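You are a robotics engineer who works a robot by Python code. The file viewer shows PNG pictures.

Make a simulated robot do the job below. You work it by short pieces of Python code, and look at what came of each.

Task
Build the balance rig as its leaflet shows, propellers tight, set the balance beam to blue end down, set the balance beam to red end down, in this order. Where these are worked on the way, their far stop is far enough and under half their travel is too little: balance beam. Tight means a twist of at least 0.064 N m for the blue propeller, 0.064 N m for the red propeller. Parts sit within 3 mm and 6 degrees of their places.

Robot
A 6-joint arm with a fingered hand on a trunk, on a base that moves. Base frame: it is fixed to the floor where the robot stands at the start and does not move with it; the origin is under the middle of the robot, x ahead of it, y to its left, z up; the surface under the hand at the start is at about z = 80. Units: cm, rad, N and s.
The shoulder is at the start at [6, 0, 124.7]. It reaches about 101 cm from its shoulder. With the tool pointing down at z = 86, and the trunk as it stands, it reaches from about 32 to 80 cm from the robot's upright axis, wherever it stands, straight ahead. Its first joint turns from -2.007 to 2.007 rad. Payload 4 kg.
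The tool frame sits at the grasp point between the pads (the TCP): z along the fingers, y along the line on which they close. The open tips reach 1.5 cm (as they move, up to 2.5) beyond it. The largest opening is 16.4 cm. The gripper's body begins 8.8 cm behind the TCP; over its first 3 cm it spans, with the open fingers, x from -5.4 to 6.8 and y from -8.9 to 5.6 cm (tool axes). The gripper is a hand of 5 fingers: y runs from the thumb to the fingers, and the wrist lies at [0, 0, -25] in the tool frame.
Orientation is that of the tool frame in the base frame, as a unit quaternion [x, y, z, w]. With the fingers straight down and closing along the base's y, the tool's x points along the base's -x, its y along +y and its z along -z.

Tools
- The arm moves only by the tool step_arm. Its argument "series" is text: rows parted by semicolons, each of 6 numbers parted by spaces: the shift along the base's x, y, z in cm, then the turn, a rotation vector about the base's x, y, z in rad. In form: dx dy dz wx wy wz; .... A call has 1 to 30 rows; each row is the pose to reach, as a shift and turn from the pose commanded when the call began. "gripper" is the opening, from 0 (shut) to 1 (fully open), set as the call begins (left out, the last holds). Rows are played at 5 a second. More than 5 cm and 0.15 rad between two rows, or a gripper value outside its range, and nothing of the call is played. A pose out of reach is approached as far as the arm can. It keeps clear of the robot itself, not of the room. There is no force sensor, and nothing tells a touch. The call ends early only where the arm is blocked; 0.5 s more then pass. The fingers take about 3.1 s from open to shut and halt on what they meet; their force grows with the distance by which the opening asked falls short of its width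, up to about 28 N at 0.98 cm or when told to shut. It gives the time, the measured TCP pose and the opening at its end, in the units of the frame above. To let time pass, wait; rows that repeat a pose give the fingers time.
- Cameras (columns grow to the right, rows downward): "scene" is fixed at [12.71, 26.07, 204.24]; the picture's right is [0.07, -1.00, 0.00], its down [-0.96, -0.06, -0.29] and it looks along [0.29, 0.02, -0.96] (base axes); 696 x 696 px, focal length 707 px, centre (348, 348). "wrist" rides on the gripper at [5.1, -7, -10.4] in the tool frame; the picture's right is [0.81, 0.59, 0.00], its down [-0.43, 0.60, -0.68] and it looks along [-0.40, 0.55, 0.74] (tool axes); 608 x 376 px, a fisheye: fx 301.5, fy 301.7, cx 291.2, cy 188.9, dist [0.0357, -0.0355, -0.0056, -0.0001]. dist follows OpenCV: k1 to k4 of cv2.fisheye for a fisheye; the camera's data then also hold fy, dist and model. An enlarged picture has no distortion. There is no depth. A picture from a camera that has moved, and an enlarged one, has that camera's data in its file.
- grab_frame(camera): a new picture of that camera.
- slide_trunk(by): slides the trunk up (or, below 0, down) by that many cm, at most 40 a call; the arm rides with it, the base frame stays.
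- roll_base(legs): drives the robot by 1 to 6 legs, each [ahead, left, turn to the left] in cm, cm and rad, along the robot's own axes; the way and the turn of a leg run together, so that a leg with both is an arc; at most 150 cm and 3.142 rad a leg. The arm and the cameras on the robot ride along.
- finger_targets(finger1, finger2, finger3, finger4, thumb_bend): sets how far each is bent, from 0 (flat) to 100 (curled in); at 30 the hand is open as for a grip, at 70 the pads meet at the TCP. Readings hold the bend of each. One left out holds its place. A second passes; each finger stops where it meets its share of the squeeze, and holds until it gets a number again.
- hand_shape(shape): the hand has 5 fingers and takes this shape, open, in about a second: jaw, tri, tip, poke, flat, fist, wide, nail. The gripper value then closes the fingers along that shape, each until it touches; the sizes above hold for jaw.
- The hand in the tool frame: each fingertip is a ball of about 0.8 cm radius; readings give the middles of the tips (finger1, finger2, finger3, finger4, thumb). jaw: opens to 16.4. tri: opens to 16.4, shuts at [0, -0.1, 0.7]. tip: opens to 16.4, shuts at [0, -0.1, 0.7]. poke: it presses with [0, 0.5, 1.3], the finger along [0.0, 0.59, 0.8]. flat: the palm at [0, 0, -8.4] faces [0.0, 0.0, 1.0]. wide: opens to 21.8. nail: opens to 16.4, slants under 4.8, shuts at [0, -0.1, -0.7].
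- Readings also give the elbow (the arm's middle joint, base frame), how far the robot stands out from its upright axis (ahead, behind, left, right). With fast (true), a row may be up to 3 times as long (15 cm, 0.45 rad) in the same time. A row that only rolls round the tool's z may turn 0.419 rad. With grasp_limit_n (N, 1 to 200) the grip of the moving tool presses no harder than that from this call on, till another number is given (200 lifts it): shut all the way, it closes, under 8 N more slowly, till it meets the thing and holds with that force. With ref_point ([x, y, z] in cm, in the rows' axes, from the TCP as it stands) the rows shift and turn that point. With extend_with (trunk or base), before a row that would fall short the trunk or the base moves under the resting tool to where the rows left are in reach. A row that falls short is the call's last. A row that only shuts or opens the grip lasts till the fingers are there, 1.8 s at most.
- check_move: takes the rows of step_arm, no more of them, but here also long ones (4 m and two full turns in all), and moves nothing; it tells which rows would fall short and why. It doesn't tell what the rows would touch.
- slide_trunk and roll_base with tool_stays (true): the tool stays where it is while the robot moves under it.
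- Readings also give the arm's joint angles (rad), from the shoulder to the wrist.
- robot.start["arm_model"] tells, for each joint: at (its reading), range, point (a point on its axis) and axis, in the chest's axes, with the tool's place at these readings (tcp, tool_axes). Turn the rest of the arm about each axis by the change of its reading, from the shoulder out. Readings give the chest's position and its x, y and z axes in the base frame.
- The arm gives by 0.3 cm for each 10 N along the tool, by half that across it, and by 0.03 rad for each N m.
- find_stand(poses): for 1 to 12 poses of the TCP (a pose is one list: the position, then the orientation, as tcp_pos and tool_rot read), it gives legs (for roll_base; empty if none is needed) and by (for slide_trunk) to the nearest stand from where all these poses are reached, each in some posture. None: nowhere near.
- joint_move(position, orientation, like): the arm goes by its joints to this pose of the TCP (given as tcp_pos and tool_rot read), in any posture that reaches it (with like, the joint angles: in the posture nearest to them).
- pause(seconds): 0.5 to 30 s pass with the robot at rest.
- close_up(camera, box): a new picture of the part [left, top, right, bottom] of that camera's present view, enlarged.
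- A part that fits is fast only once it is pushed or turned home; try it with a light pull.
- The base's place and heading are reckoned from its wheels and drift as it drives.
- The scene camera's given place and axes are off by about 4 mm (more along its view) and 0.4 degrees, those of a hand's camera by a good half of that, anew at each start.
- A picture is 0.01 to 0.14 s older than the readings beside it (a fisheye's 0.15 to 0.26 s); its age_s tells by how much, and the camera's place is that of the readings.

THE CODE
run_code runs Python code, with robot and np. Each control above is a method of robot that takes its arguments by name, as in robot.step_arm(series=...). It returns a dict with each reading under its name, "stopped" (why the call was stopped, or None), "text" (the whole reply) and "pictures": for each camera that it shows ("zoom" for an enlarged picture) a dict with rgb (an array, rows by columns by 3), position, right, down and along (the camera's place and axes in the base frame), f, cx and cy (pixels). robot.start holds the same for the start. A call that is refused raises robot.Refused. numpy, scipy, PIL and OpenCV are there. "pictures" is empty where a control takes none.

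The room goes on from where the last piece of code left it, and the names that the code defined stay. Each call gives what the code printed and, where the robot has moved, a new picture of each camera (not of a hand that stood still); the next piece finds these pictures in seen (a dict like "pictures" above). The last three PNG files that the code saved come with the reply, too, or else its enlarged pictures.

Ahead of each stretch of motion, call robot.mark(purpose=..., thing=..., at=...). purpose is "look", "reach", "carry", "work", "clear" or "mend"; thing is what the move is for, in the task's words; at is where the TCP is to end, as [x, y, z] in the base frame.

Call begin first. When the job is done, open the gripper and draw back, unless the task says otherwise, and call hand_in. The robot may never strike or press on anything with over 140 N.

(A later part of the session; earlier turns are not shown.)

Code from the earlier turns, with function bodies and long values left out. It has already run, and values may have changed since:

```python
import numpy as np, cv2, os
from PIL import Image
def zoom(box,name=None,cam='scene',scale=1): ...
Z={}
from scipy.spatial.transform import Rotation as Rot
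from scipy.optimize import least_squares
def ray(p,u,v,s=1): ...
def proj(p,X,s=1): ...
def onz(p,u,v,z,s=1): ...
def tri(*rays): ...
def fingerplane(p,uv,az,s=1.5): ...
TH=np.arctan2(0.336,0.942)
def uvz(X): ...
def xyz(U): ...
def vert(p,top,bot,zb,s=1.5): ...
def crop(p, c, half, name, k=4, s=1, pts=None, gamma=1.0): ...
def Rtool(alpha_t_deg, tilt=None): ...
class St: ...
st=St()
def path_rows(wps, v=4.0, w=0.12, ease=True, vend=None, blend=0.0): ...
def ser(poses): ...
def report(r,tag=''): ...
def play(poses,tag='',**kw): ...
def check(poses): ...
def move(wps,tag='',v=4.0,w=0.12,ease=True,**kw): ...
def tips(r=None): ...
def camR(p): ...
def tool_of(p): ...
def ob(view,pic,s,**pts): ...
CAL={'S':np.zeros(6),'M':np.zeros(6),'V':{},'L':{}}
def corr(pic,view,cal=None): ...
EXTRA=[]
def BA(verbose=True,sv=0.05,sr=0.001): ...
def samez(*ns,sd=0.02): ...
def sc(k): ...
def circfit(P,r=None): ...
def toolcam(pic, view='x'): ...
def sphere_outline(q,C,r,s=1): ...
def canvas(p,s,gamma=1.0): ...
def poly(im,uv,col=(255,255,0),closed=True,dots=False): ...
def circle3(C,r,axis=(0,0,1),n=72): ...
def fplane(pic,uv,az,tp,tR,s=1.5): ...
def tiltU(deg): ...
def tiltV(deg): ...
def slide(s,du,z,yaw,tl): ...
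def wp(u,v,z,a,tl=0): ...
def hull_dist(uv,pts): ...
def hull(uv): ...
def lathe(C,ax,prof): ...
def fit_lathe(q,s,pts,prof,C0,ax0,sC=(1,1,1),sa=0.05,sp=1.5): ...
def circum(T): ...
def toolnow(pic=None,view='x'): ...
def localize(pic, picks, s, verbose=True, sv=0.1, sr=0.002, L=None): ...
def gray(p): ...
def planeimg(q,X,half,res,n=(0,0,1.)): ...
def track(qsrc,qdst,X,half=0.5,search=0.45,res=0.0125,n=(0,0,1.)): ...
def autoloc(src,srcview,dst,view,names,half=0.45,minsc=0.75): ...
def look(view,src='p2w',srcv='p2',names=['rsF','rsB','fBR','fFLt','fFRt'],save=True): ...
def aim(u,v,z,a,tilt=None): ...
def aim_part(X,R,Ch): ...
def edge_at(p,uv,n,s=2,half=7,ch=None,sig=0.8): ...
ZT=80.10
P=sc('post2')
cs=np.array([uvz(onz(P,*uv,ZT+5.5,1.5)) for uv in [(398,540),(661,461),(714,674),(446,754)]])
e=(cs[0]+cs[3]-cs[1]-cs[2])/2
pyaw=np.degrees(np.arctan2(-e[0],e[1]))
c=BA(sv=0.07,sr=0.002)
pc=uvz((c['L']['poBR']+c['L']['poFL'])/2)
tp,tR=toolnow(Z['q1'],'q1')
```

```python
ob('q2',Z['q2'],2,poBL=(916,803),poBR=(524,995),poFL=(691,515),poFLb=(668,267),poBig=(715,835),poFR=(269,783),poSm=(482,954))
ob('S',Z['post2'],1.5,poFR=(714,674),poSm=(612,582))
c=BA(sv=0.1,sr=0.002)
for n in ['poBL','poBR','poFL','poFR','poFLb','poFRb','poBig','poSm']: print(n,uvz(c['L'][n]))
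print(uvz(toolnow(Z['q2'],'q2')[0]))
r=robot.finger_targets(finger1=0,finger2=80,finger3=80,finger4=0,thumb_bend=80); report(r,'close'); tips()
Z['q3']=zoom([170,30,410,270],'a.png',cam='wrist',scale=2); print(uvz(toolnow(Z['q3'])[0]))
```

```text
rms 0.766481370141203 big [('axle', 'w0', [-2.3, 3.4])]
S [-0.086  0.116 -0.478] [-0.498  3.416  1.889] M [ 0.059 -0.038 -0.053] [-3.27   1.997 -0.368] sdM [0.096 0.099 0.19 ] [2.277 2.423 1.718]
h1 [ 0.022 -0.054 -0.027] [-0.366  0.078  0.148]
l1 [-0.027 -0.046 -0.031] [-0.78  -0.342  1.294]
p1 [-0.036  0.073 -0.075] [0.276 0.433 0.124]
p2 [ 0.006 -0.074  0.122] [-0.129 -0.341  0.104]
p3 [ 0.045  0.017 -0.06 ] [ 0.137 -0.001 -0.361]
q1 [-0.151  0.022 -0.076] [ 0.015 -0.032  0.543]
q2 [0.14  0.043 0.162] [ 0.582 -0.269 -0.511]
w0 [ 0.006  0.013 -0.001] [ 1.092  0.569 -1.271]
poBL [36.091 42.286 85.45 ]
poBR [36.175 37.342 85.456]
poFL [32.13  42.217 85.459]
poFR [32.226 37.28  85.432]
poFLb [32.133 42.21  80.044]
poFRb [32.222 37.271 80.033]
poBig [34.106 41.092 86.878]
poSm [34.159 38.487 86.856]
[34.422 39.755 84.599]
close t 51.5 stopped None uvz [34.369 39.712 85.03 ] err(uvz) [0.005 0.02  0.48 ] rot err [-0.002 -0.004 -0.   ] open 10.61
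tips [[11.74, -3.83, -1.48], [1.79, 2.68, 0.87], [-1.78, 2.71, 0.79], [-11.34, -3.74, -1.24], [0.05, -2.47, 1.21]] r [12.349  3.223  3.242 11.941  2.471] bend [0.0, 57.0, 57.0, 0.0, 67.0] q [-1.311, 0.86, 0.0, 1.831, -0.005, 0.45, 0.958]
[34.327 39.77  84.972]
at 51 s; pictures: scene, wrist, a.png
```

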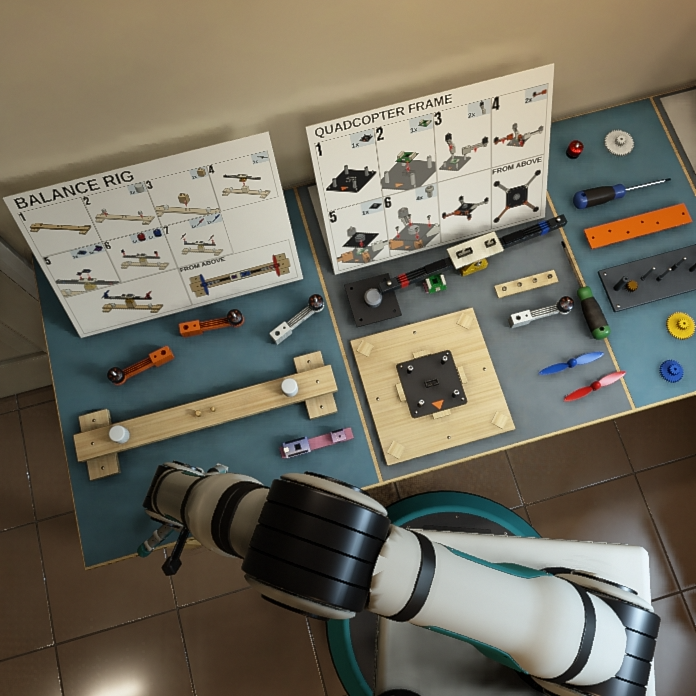

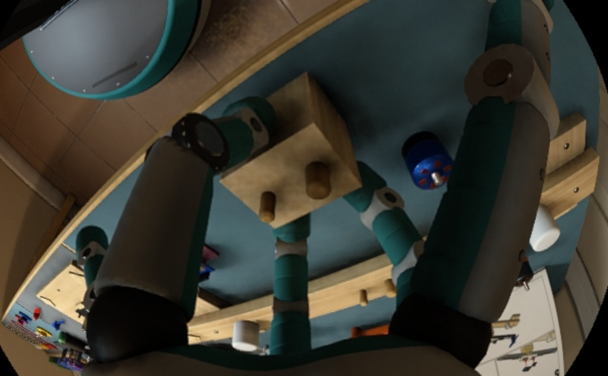

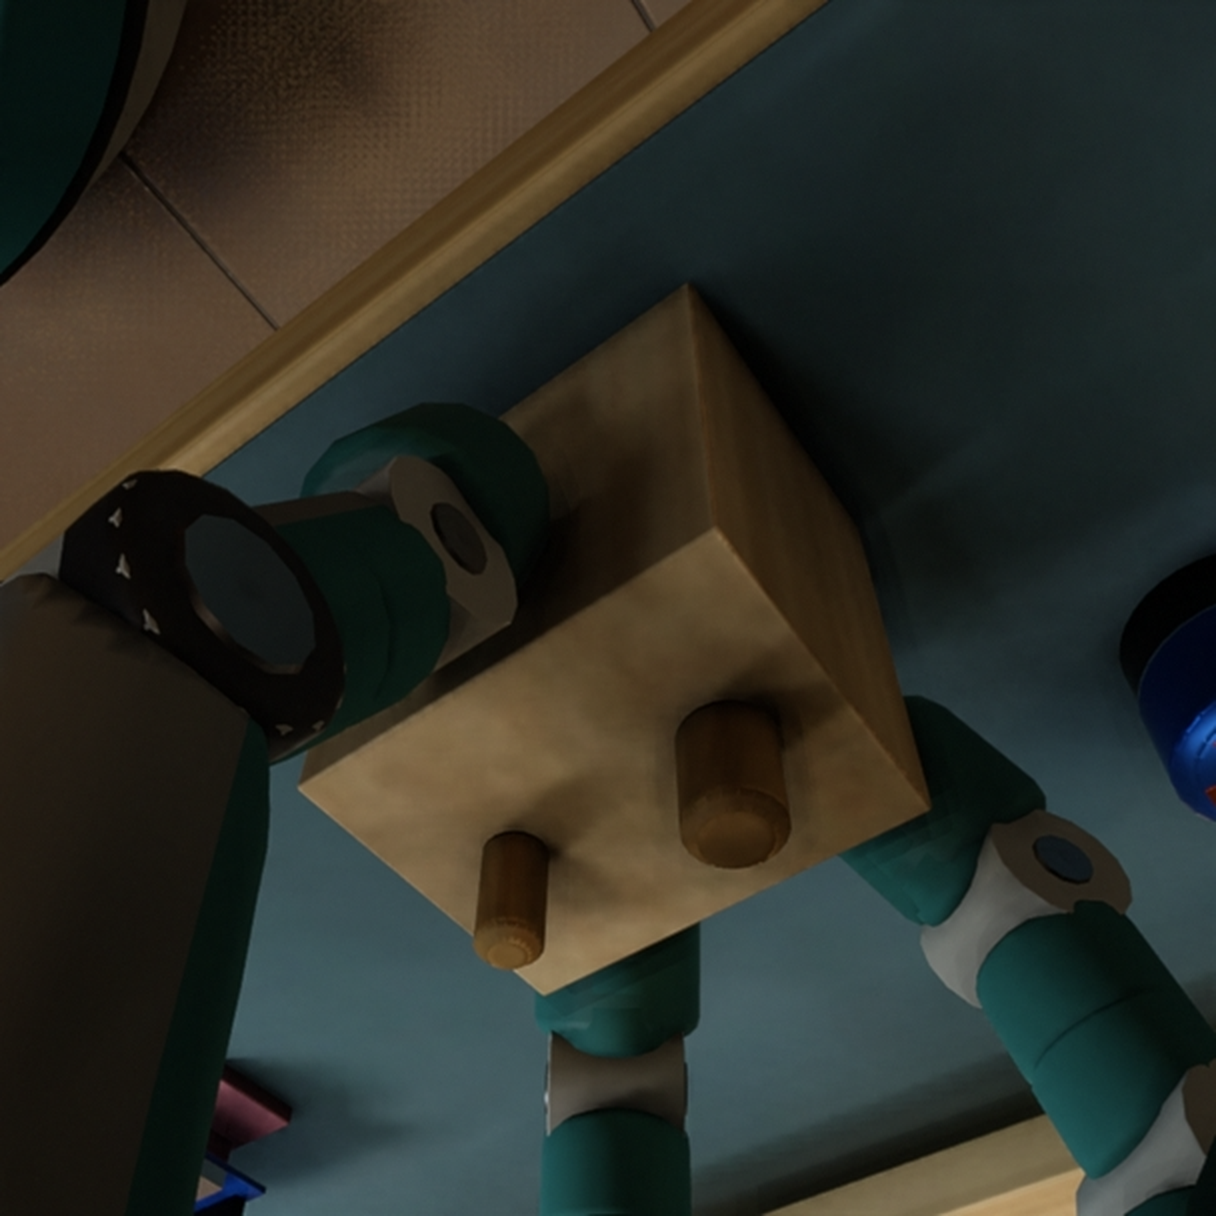

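```python
pegB,pegS=CAL['L']['pegB'],CAL['L']['pegS']; PC=(pegB+pegS)/2; print(uvz(pegB),uvz(pegS),uvz(CAL['L']['lsM']),uvz(CAL['L']['rsM']))
pcu=uvz(PC)
robot.mark(purpose='carry',thing='post onto the middle pegs',at=np.round([PC[0],PC[1],87.7],1).tolist())
r=move([(st.p+[0,0,3.5],st.R),aim(38,38,91,0.5),aim(pcu[0]-4.5,pcu[1]-3.2,91,0.1)],'to pegs',v=3.2); tips()
Z['c1']=zoom([200,30,440,270],'a.png',cam='wrist',scale=2); print(uvz(toolnow(Z['c1'])[0]))
Z['c1w']=zoom([100,0,476,376],'b.png',cam='wrist',scale=2)
```

```text
[50.527 38.859 84.155] [50.558 36.266 84.094] [50.489 57.562 82.904] [50.581 17.558 82.908]
to pegs t 53.6 stopped None uvz [45.918 34.467 90.86 ] err(uvz) [-0.044  0.134  0.11 ] rot err [-0.003  0.005 -0.002] open 10.64
tips [[11.74, -3.83, -1.48], [1.82, 2.83, 0.95], [-1.82, 2.83, 1.01], [-11.18, -3.62, -1.06], [0.0, -2.3, 1.15]] r [12.349  3.365  3.365 11.751  2.3  ] bend [0.0, 57.0, 57.0, 0.0, 70.0] q [-1.073, 0.784, 0.0, 1.745, 0.003, 0.614, 0.73]
[45.884 34.358 90.842]
at 54 s; pictures: scene, wrist, a.png, b.png
```

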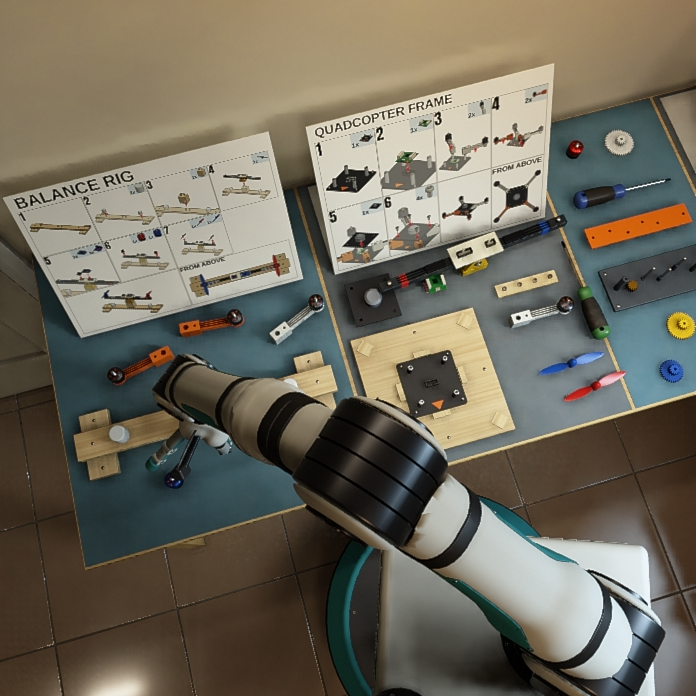

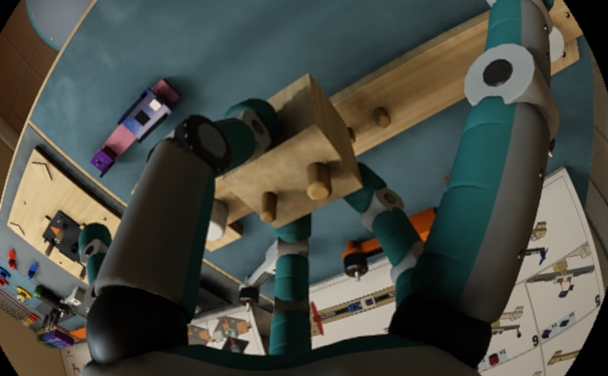

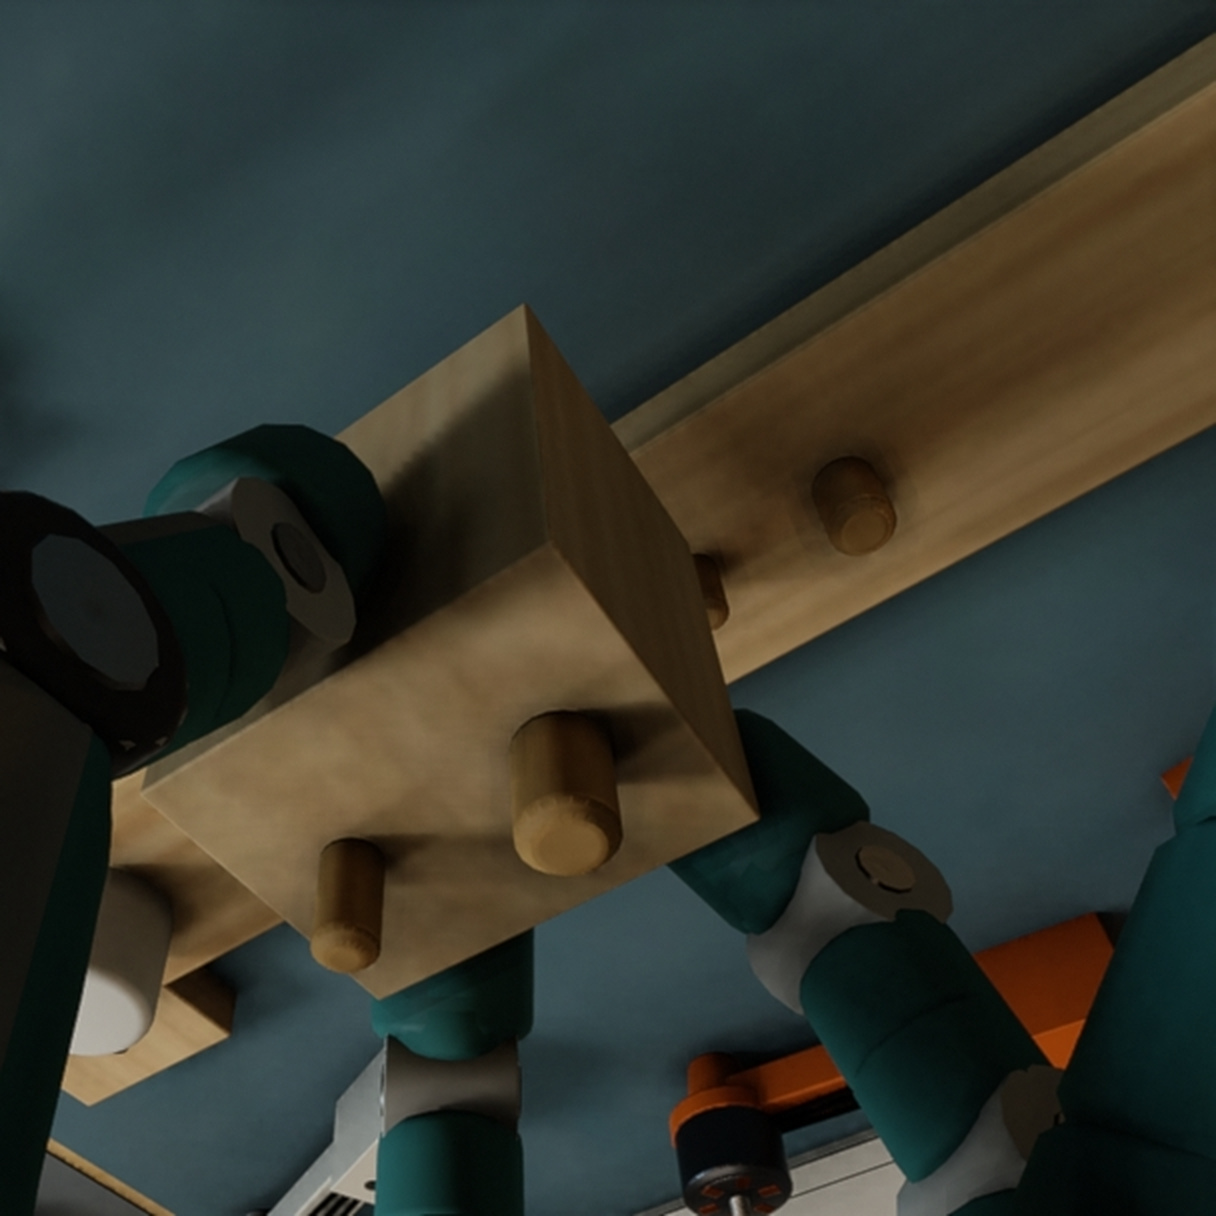

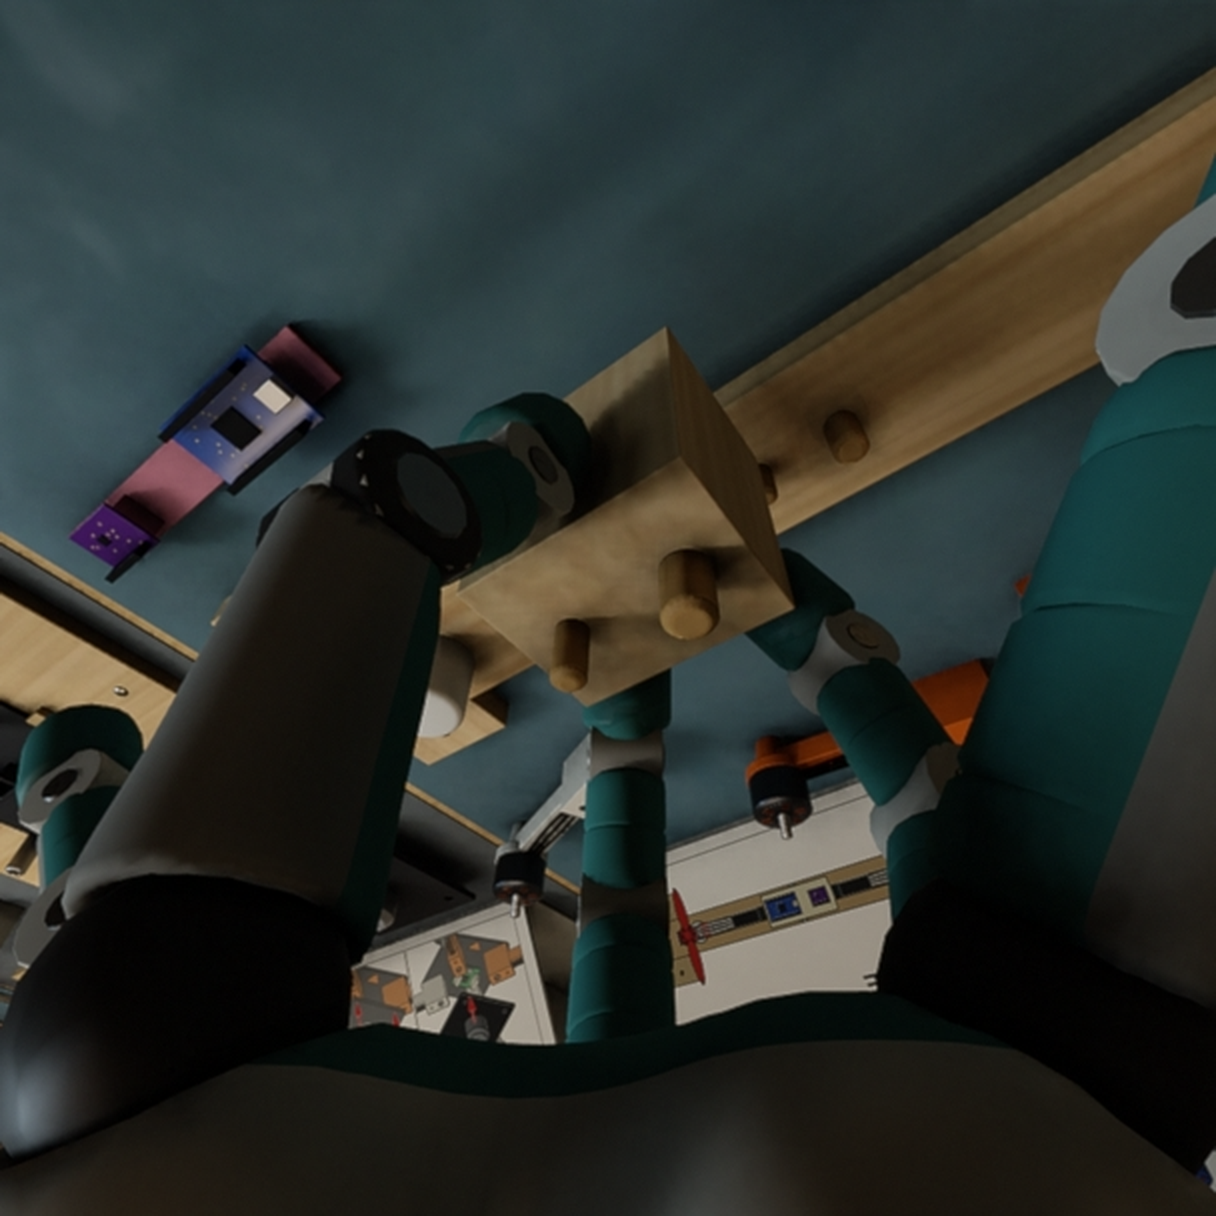

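```python
def pnp(q,s,model,picks,R0,t0,st_=(1,1,1),sr=0.2):
    X=np.array([model[k] for k in picks],float); uv=np.array(list(picks.values()),float)
    def f(x): return np.r_[(proj(q,(Rot.from_rotvec(x[3:])*R0).apply(X)+t0+x[:3],s)-uv).ravel()/1.5,x[:3]/np.array(st_),x[3:]/sr]
    r=least_squares(f,np.zeros(6),x_scale=[1,1,1,.1,.1,.1]); sd=np.sqrt(np.diag(np.linalg.inv(r.jac.T@r.jac)))
    print('pnp t',t0+r.x[:3],'drot',r.x[3:],'res',dict(zip(picks,(r.fun[:-6]*1.5).reshape(-1,2).round(1).tolist())),'sd',sd)
    return np.array(t0)+r.x[:3],Rot.from_rotvec(r.x[3:])*R0
# part frame: axes u,v,z; origin bottom centre.  tool axes at alpha=0: x=v, y=u, z=-z
RPT=Rot.from_matrix(np.array([[0,1,0],[1,0,0],[0,0,-1.]]))
b=0.025
POST={'FLb':(-2+b,2.5-b,b),'BLb':(2-b,2.5-b,b),'FL':(-2+b,2.5-b,5.5-b),'BL':(2-b,2.5-b,5.5-b),'BR':(2-b,-2.5+b,5.5-b),'FR':(-2+b,-2.5+b,5.5-b),'big':(0,1.3,6.9),'sm':(0,-1.3,6.9)}
pk={'FLb':(524,304),'FL':(550,543),'BL':(760,819),'BR':(378,999),'FR':(142,793),'BLb':(689,546),'big':(567,843),'sm':(345,957)}
tP,RP=pnp(toolcam(Z['c1']),2,POST,pk,RPT,np.array([0,0,4.9]))
pk3={'FLb':(688,282),'FL':(717,528),'BL':(931,808),'BR':(544,995),'FR':(299,790),'big':(735,838),'sm':(508,954)}
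_=pnp(toolcam(Z['q3']),2,POST,pk3,RPT,np.array([0,0,4.9]))
pk2={'FLb':(668,267),'FL':(691,515),'BL':(916,803),'BR':(524,995),'FR':(269,783),'big':(715,835),'sm':(482,954)}
_=pnp(toolcam(Z['q2']),2,POST,pk2,RPT,np.array([0,0,4.9]))
Z['c1b']=zoom([85,70,190,175],'a.png',cam='wrist',scale=2)
Z['c1l']=zoom([520,0,608,88],'b.png',cam='wrist',scale=1.5)
```

```text
pnp t [0.051 0.253 4.954] drot [-0.011  0.003 -0.   ] res {'FLb': [1.5, 1.1], 'FL': [0.2, -2.0], 'BL': [-1.9, -2.2], 'BR': [1.6, -0.9], 'FR': [-0.5, -0.2], 'BLb': [-0.7, 0.0], 'big': [0.8, 3.0], 'sm': [-0.9, 1.2]} sd [0.014 0.018 0.021 0.003 0.002 0.003]
pnp t [0.055 0.07  4.856] drot [ 0.001  0.    -0.003] res {'FLb': [0.0, 1.0], 'FL': [-1.0, -0.8], 'BL': [-0.7, -1.0], 'BR': [0.6, -0.8], 'FR': [-0.3, -2.2], 'big': [1.4, 1.9], 'sm': [0.1, 1.8]} sd [0.018 0.02  0.021 0.003 0.003 0.003]
pnp t [ 0.011 -0.263  4.661] drot [ 0.003 -0.    -0.004] res {'FLb': [0.8, 0.7], 'FL': [0.7, -0.9], 'BL': [-0.7, -1.2], 'BR': [0.1, -1.0], 'FR': [-0.6, 0.5], 'big': [-0.7, 0.7], 'sm': [0.4, 1.1]} sd [0.018 0.019 0.02  0.003 0.003 0.003]
at 54 s; pictures: a.png, b.png
```

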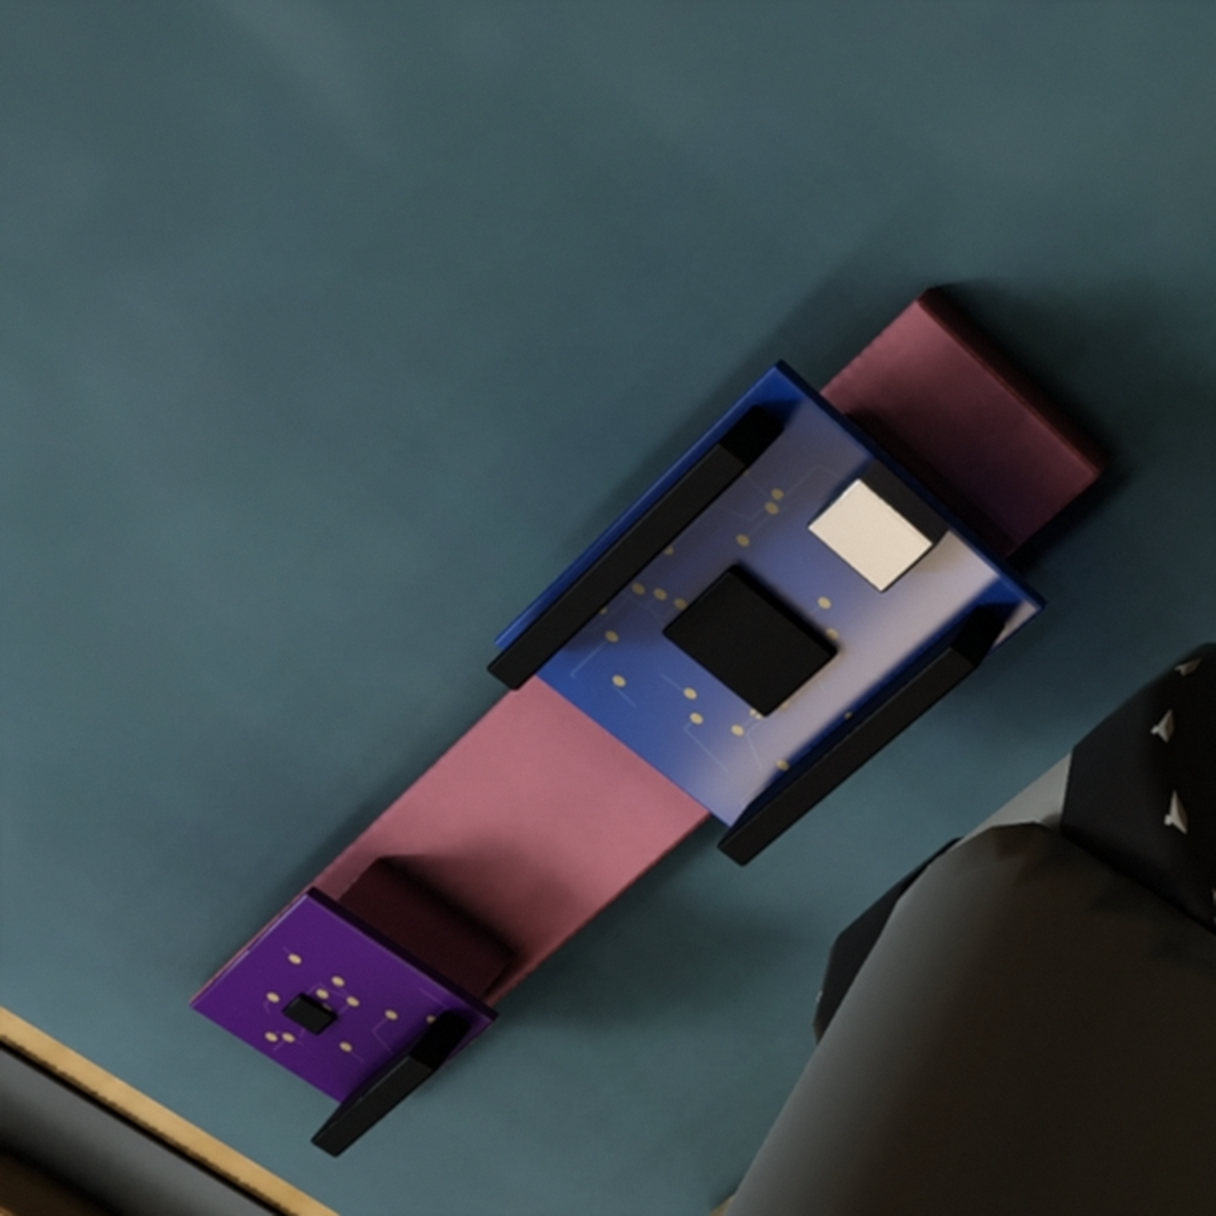

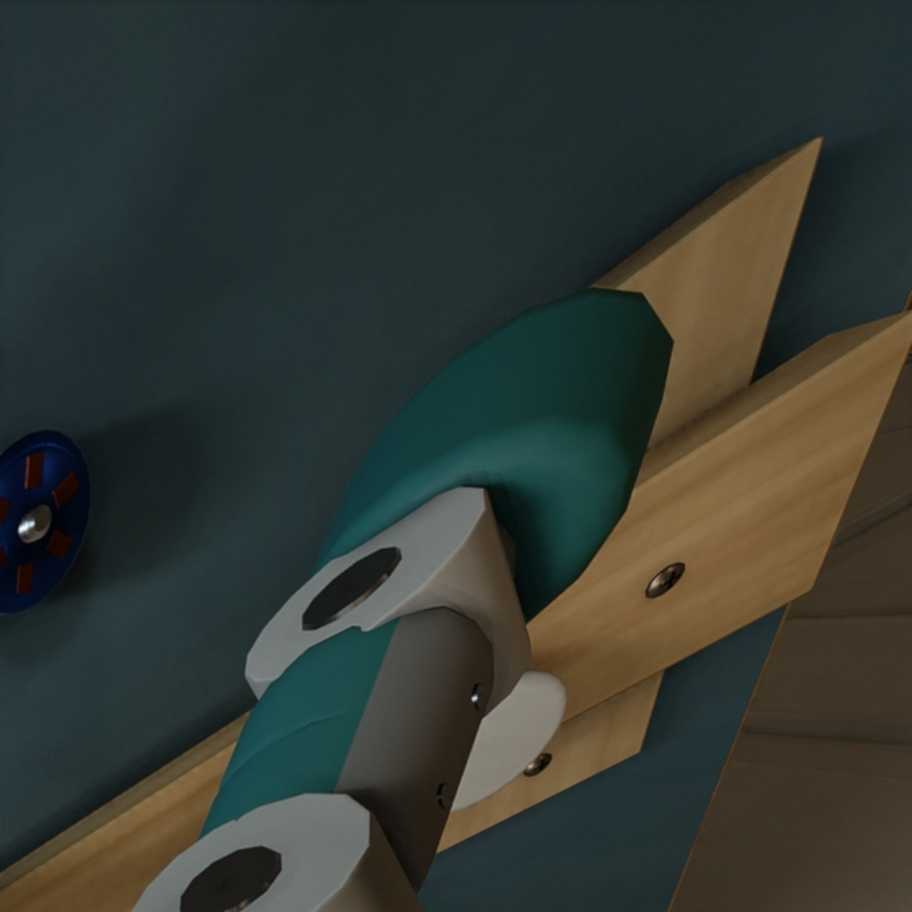

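```python
ob('c1',Z['c1'],2,pegB=(864,531),fBR=(89,1104)); ob('c1',Z['c1l'],1.5,lsM=(671,582),gFL=(822,138),bshaft=(41,523))
ob('S',Z['boards'],1.5,bBL=(205,523),bFR=(459,598),bFL=(238,658),pBL=(635,424),pFR=(777,486),pFL=(660,518),pp1=(698,491),pp2=(720,438),pp3=(680,446),pp4=(752,457),bp1=(417,562),bp2=(390,545),bp3=(397,533),bp4=(296,561),uFL=(222,607),uBR=(257,560))
ob('c1',Z['c1b'],2,bBL=(1043,603),bFR=(497,643),bFL=(779,366),pBL=(494,1016),pFR=(191,1002),pFL=(309,893),pp1=(294,959),pp2=(346,1047),pp3=(391,1015),pp4=(271,1037),bp1=(619,681),bp2=(690,693),bp3=(697,718),bp4=(824,603),uFL=(859,480),uBR=(882,590))
samez('pp1','pp2','pp3','pp4');samez('bp1','bp2','bp3','bp4')
EXTRA.append(lambda L:[(np.linalg.norm(L['lsM']-L['rsM'])-40)/0.03,(L['lsM'][2]-L['lsF'][2]-1.5)/0.02,(L['poBL'][2]-L['poFLb'][2]-5.45)/0.03])
c=BA(sv=0.1,sr=0.002)
for n in ['bBL','bFR','bFL','pBL','pFR','pFL','pp1','bp1','uFL','pegB','pegS','lsM','rsM','lsF','poFLb','fFLb','bshaft']: print(n,uvz(c['L'][n]))
tP,RP=pnp(toolcam(Z['c1']),2,POST,pk,RPT,np.array([0,0,4.9]))
tp,tR=toolnow(Z['c1'],'c1'); print(uvz(tp),uvz(tp-st.p),uvz((tR*st.R.inv()).as_rotvec()))
```

```text
rms 0.7289013838249776 big [('axle', 'w0', [-2.3, 3.4])]
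S [-0.109  0.13  -0.443] [-0.54   3.505  2.093] M [ 0.099 -0.047 -0.051] [-3.599  1.414 -0.69 ] sdM [0.089 0.093 0.19 ] [2.142 1.888 1.585]
c1 [ 0.069  0.063 -0.069] [-0.379 -0.48   0.528]
h1 [ 0.022 -0.068 -0.028] [-0.328  0.134 -0.031]
l1 [-0.036 -0.041 -0.001] [-0.701 -0.244  1.219]
p1 [-0.042  0.063 -0.063] [0.226 0.408 0.083]
p2 [ 0.    -0.084  0.136] [-0.181 -0.37   0.065]
p3 [ 0.042  0.005 -0.048] [ 0.1   -0.001 -0.336]
q1 [-0.175  0.01  -0.074] [0.086 0.083 0.535]
q2 [0.116 0.029 0.167] [ 0.668 -0.182 -0.56 ]
w0 [ 0.011  0.015 -0.009] [ 1.033  0.644 -1.374]
bBL [41.913 26.208 81.33 ]
bFR [39.193 21.855 81.418]
bFL [39.183 26.239 81.422]
pBL [41.541 17.706 81.355]
pFR [39.585 15.388 81.422]
pFL [39.605 17.729 81.425]
pp1 [39.925 16.879 81.486]
bp1 [40.074 22.453 81.466]
uFL [40.166 26.264 81.919]
pegB [50.493 38.884 84.186]
pegS [50.525 36.291 84.127]
lsM [50.452 57.585 82.944]
rsM [50.548 17.587 82.944]
lsF [46.183 57.109 81.446]
poFLb [32.111 42.235 80.017]
fFLb [44.847 20.461 80.049]
bshaft [40.766 45.714 83.298]
pnp t [0.084 0.25  4.95 ] drot [-0.012  0.003 -0.001] res {'FLb': [1.5, 1.1], 'FL': [0.2, -2.0], 'BL': [-1.9, -2.2], 'BR': [1.6, -0.9], 'FR': [-0.5, -0.2], 'BLb': [-0.7, 0.0], 'big': [0.8, 3.0], 'sm': [-0.9, 1.2]} sd [0.014 0.018 0.021 0.003 0.002 0.003]
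[45.971 34.394 90.773] [0.008 0.062 0.023] [-0.002  0.003 -0.002]
at 54 s; pictures: none, as the robot has not moved
```

```python
L=CAL['L']; RC=(L['lsM']+L['rsM'])/2; e=uvz(L['lsM']-L['rsM']); RYAW=np.arctan2(-e[0],e[1]); ZPL=82.78
RRIG=Rot.from_rotvec([0,0,TH+RYAW]); RC=(RC+(L['pegB']+L['pegS'])/2)/2; RC[2]=ZPL
def goal(Xpart,Rpart,tH,RH,tp,tR,rotfb=True):
    # commanded tool pose that takes the held part to (Xpart,Rpart), given the tool's measured pose now
    Rg_=Rpart*RH.inv(); pg=np.array(Xpart)-Rg_.apply(tH)
    return st.p+(pg-tp),((Rg_*tR.inv())*st.R if rotfb else Rg_)
g=goal(RC+[0,0,1.4+0.4],RRIG,tP,RP,tp,tR)
r=move([(g[0]+[0,0,1.0],g[1]),g],'over pegs',v=2.0); tips()
Z['c2']=zoom([200,30,440,270],'a.png',cam='wrist',scale=2); print(uvz(toolnow(Z['c2'])[0]))
Z['c2w']=zoom([100,0,476,376],'b.png',cam='wrist',scale=2)
Z['c2l']=zoom([520,20,608,108],'c.png',cam='wrist',scale=1.5)
```

```text
over pegs t 55.3 stopped None uvz [50.472 37.174 89.57 ] err(uvz) [ 0.169 -0.279  0.06 ] rot err [-0.003 -0.004 -0.004] open 10.64
tips [[11.74, -3.83, -1.48], [1.82, 2.83, 0.95], [-1.82, 2.83, 1.01], [-11.18, -3.62, -1.06], [0.0, -2.3, 1.15]] r [12.349  3.365  3.365 11.751  2.3  ] bend [0.0, 57.0, 57.0, 0.0, 70.0] q [-1.061, 0.915, 0.0, 1.525, 0.002, 0.702, 0.719]
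[50.536 37.346 89.391]
at 55 s; pictures: scene, wrist, a.png, b.png, c.png
```

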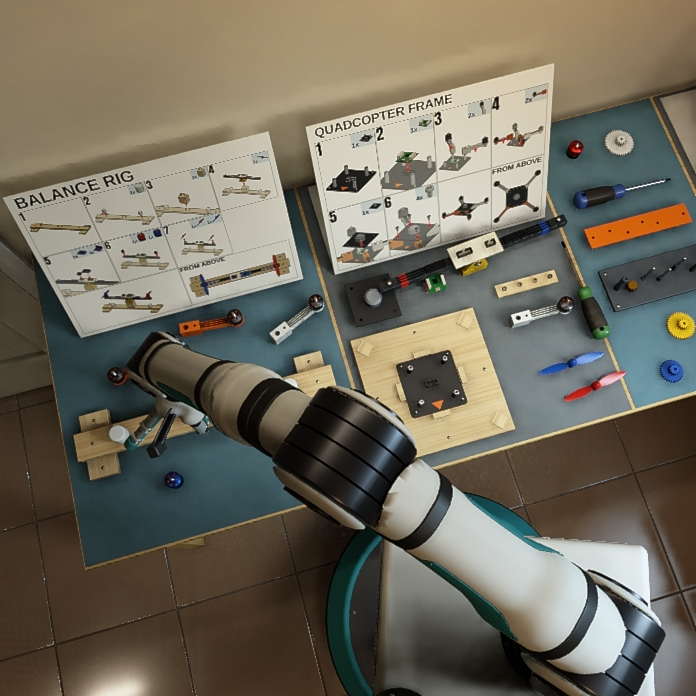

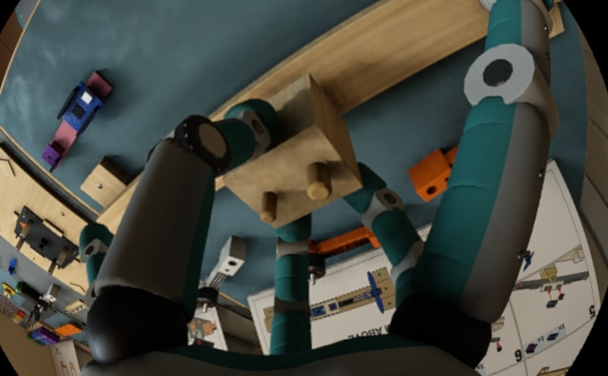

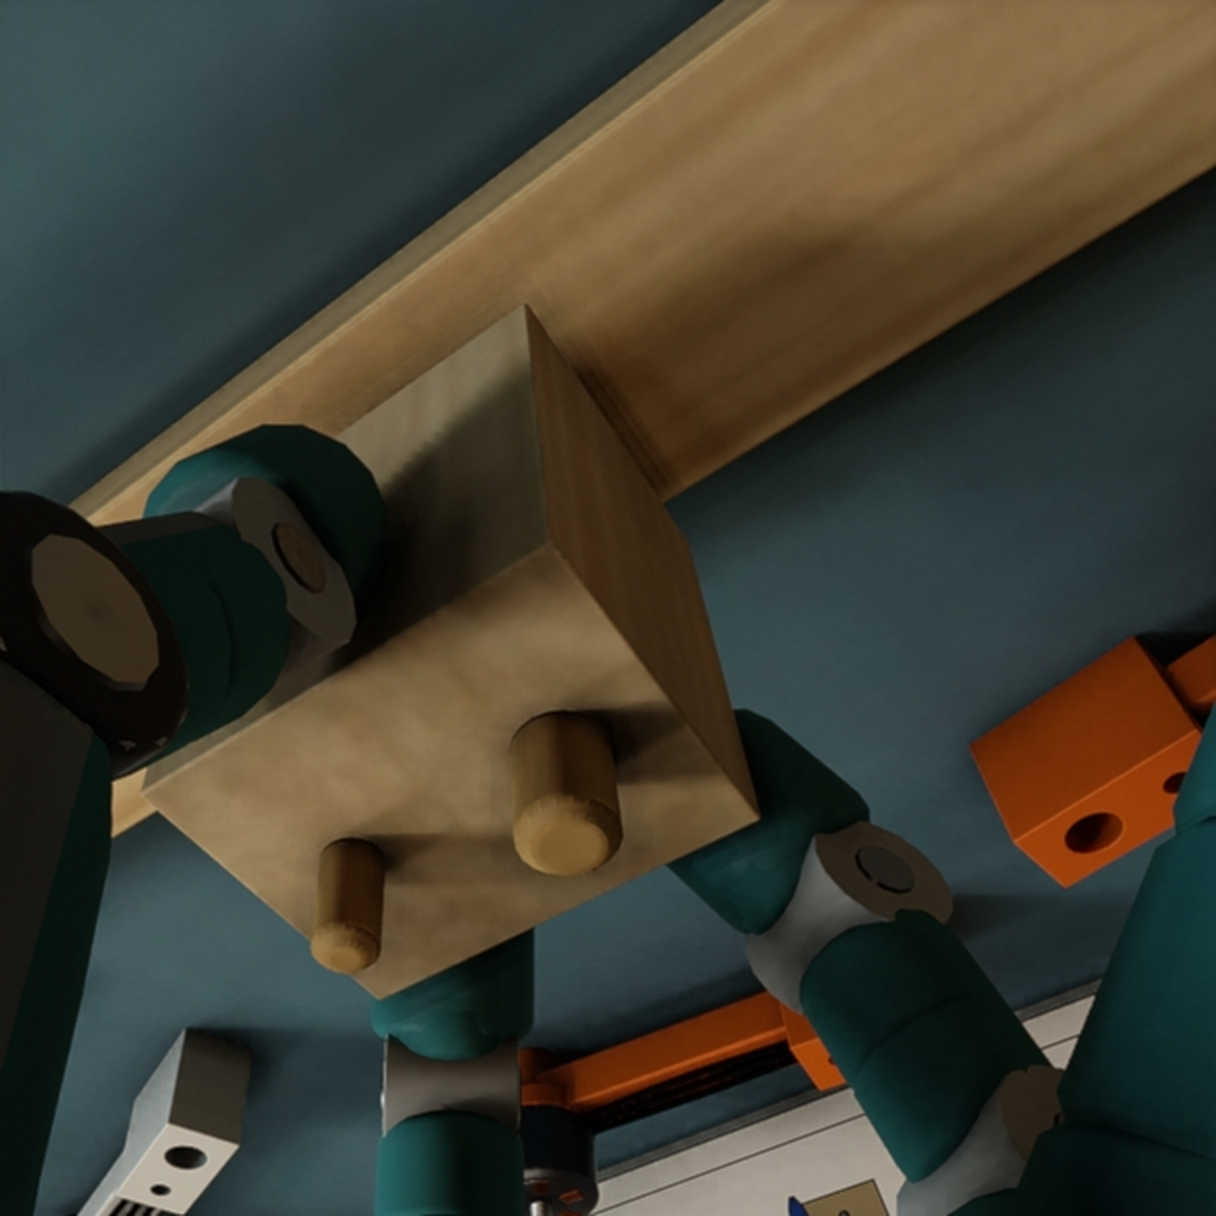

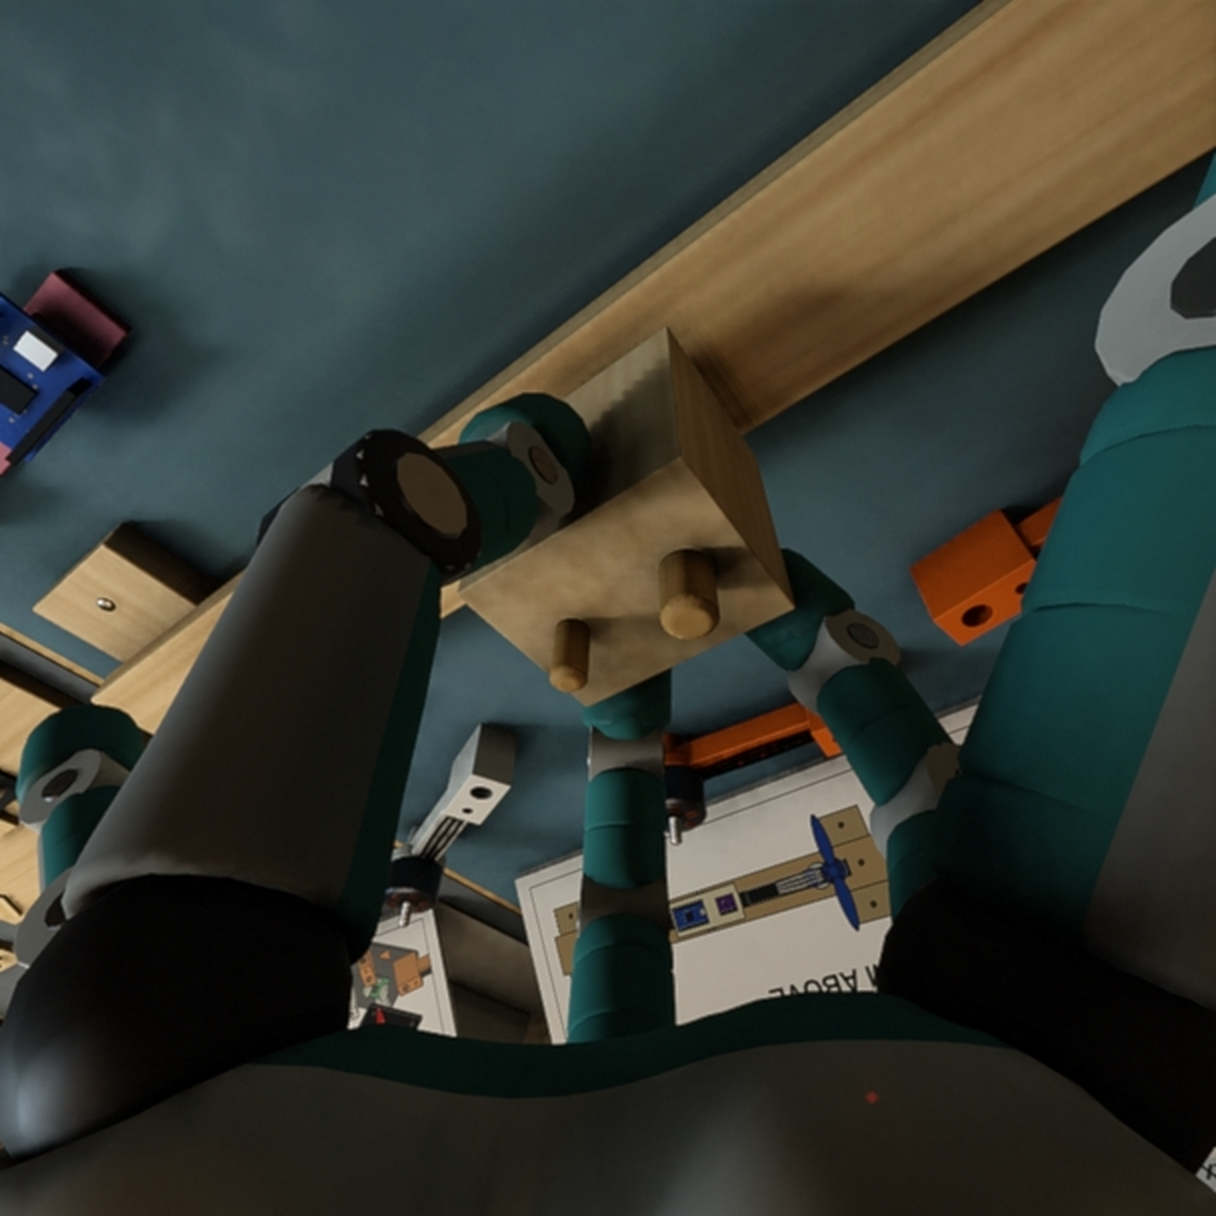

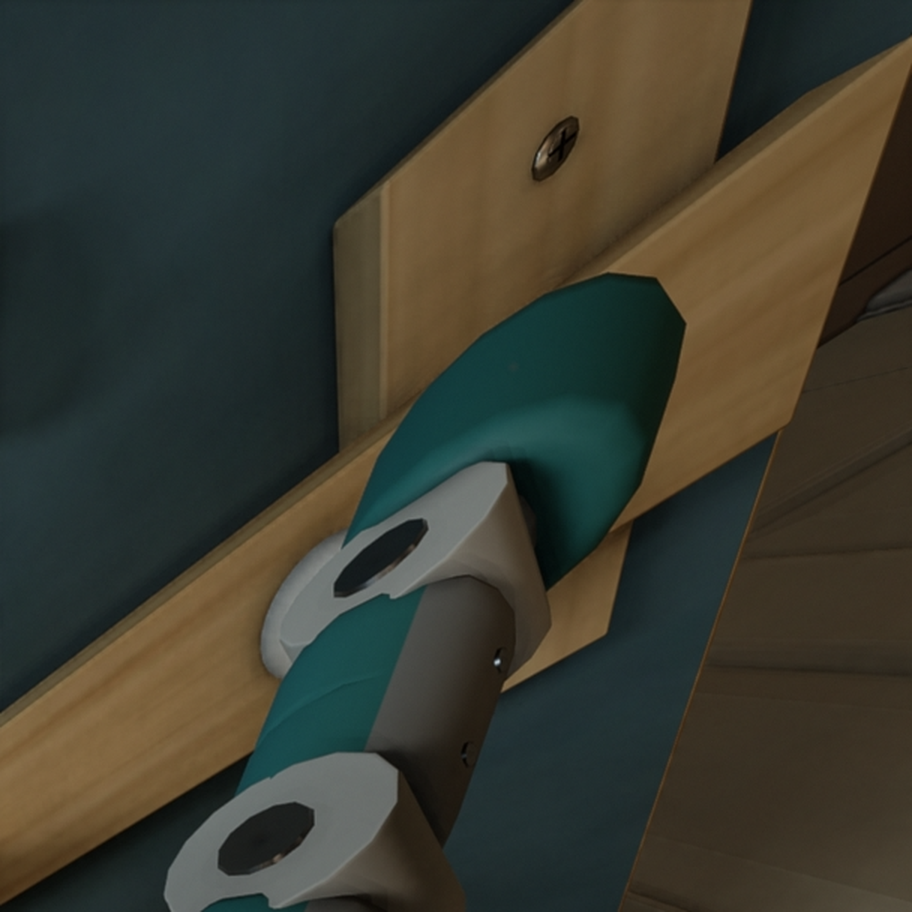

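```python
ob('c2',Z['c2l'],1.5,lsF=(563,146),gFR=(385,184),plBL=(791,425))
ob('c2',Z['c2w'],2,rsF=(105,605),fFRt=(34,609),fFLt=(104,541),fFLb=(123,523),uFL=(31,331),uBR=(43,370),bBL=(103,381))
ob('S',Z['s_rigR'],1,wh=(224,19),wBL=(178,19),wFL=(215,57),wFLb=(222,88)); ob('c2',Z['c2'],2,wh=(186,1158),wBL=(240,1145),wFL=(168,1123),wFLb=(187,1030))
ob('S',Z['s_rigC'],1,oFLb=(53,87),oFRb=(159,37)); ob('c2',Z['c2'],2,oFLb=(1134,638),oFRb=(971,745))
samez('oFLb','oFRb','wFLb','fFLb',sd=.05)
c=BA(sv=0.1,sr=0.002)
def rigframe():
    L=CAL['L']; RC=(L['lsM']+L['rsM'])/2; e=uvz(L['lsM']-L['rsM']); yaw=np.arctan2(-e[0],e[1])
    z=RC[2]-0.16; RC=(RC+(L['pegB']+L['pegS'])/2)/2; RC[2]=z; return RC,Rot.from_rotvec([0,0,TH+yaw])
RC,RRIG=rigframe(); print(uvz(RC),[uvz(c['L'][n]) for n in ['oFLb','oFRb','wFLb','fFLb','pegB','pegS']])
tP,RP=pnp(toolcam(Z['c1']),2,POST,pk,RPT,np.array([0,0,4.9]))
def status(view,pic,tH,RH,X,R):
    tp,tR=toolnow(pic,view); cur=tp+tR.apply(tH); o=R.inv().apply(cur-X); a=(R.inv()*tR*RH).as_rotvec()
    print('part off',o,'rot',a,'tool-cmd',uvz(tp-st.p)); return tp,tR,o,a
tp,tR,o,a=status('c2',Z['c2'],tP,RP,RC,RRIG)
q=corr(Z['c2'],'c2'); im=canvas(q,2,0.6)
for uu,z in [(-2.5,0),(2.5,0),(-2.5,-1.5)]: poly(im,proj(q,RC+RRIG.apply([[uu,-8,z],[uu,9,z]]),2),closed=False)
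Image.fromarray(im).save('a.png')
```

```text
rms 0.8288322439452838 big [('axle', 'w0', [-2.4, 3.4]), ('uFL', 'c2', [-4.7, 0.7]), ('bBL', 'c2', [1.7, -4.2])]
S [-0.088  0.075 -0.425] [-0.223  3.616  2.058] M [ 0.09  -0.05  -0.048] [-3.509  1.216 -0.534] sdM [0.086 0.089 0.19 ] [1.952 1.646 1.505]
c1 [ 0.08   0.066 -0.069] [-0.353 -0.575  0.613]
c2 [-0.06  -0.003  0.011] [-0.259 -0.158  0.093]
h1 [ 0.027 -0.071 -0.024] [-0.3    0.115 -0.049]
l1 [-0.034 -0.036 -0.011] [-0.969 -0.067  1.064]
p1 [-0.032  0.065 -0.069] [0.245 0.378 0.045]
p2 [ 0.012 -0.083  0.128] [-0.157 -0.396  0.038]
p3 [ 0.052  0.006 -0.052] [ 0.132  0.03  -0.353]
q1 [-0.166  0.013 -0.068] [0.109 0.058 0.546]
q2 [0.125 0.03  0.173] [ 0.682 -0.191 -0.571]
w0 [ 0.002  0.008 -0.006] [ 1.015  0.735 -1.325]
[50.514 37.572 82.786] [array([61.813, 44.793, 80.049]), array([62.505, 41.445, 80.048]), array([59.961, 22.825, 80.066]), array([44.856, 20.446, 80.056]), array([50.505, 38.87 , 84.172]), array([50.536, 36.276, 84.113])]
pnp t [0.071 0.245 4.953] drot [-0.012  0.002 -0.   ] res {'FLb': [1.5, 1.1], 'FL': [0.2, -2.0], 'BL': [-1.9, -2.2], 'BR': [1.6, -0.9], 'FR': [-0.5, -0.2], 'BLb': [-0.7, 0.0], 'big': [0.8, 3.0], 'sm': [-0.9, 1.2]} sd [0.014 0.018 0.021 0.003 0.002 0.003]
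part off [ 0.193 -0.154  1.662] rot [-0.001 -0.008 -0.002] tool-cmd [ 0.175 -0.09  -0.108]
at 55 s; pictures: a.png
```

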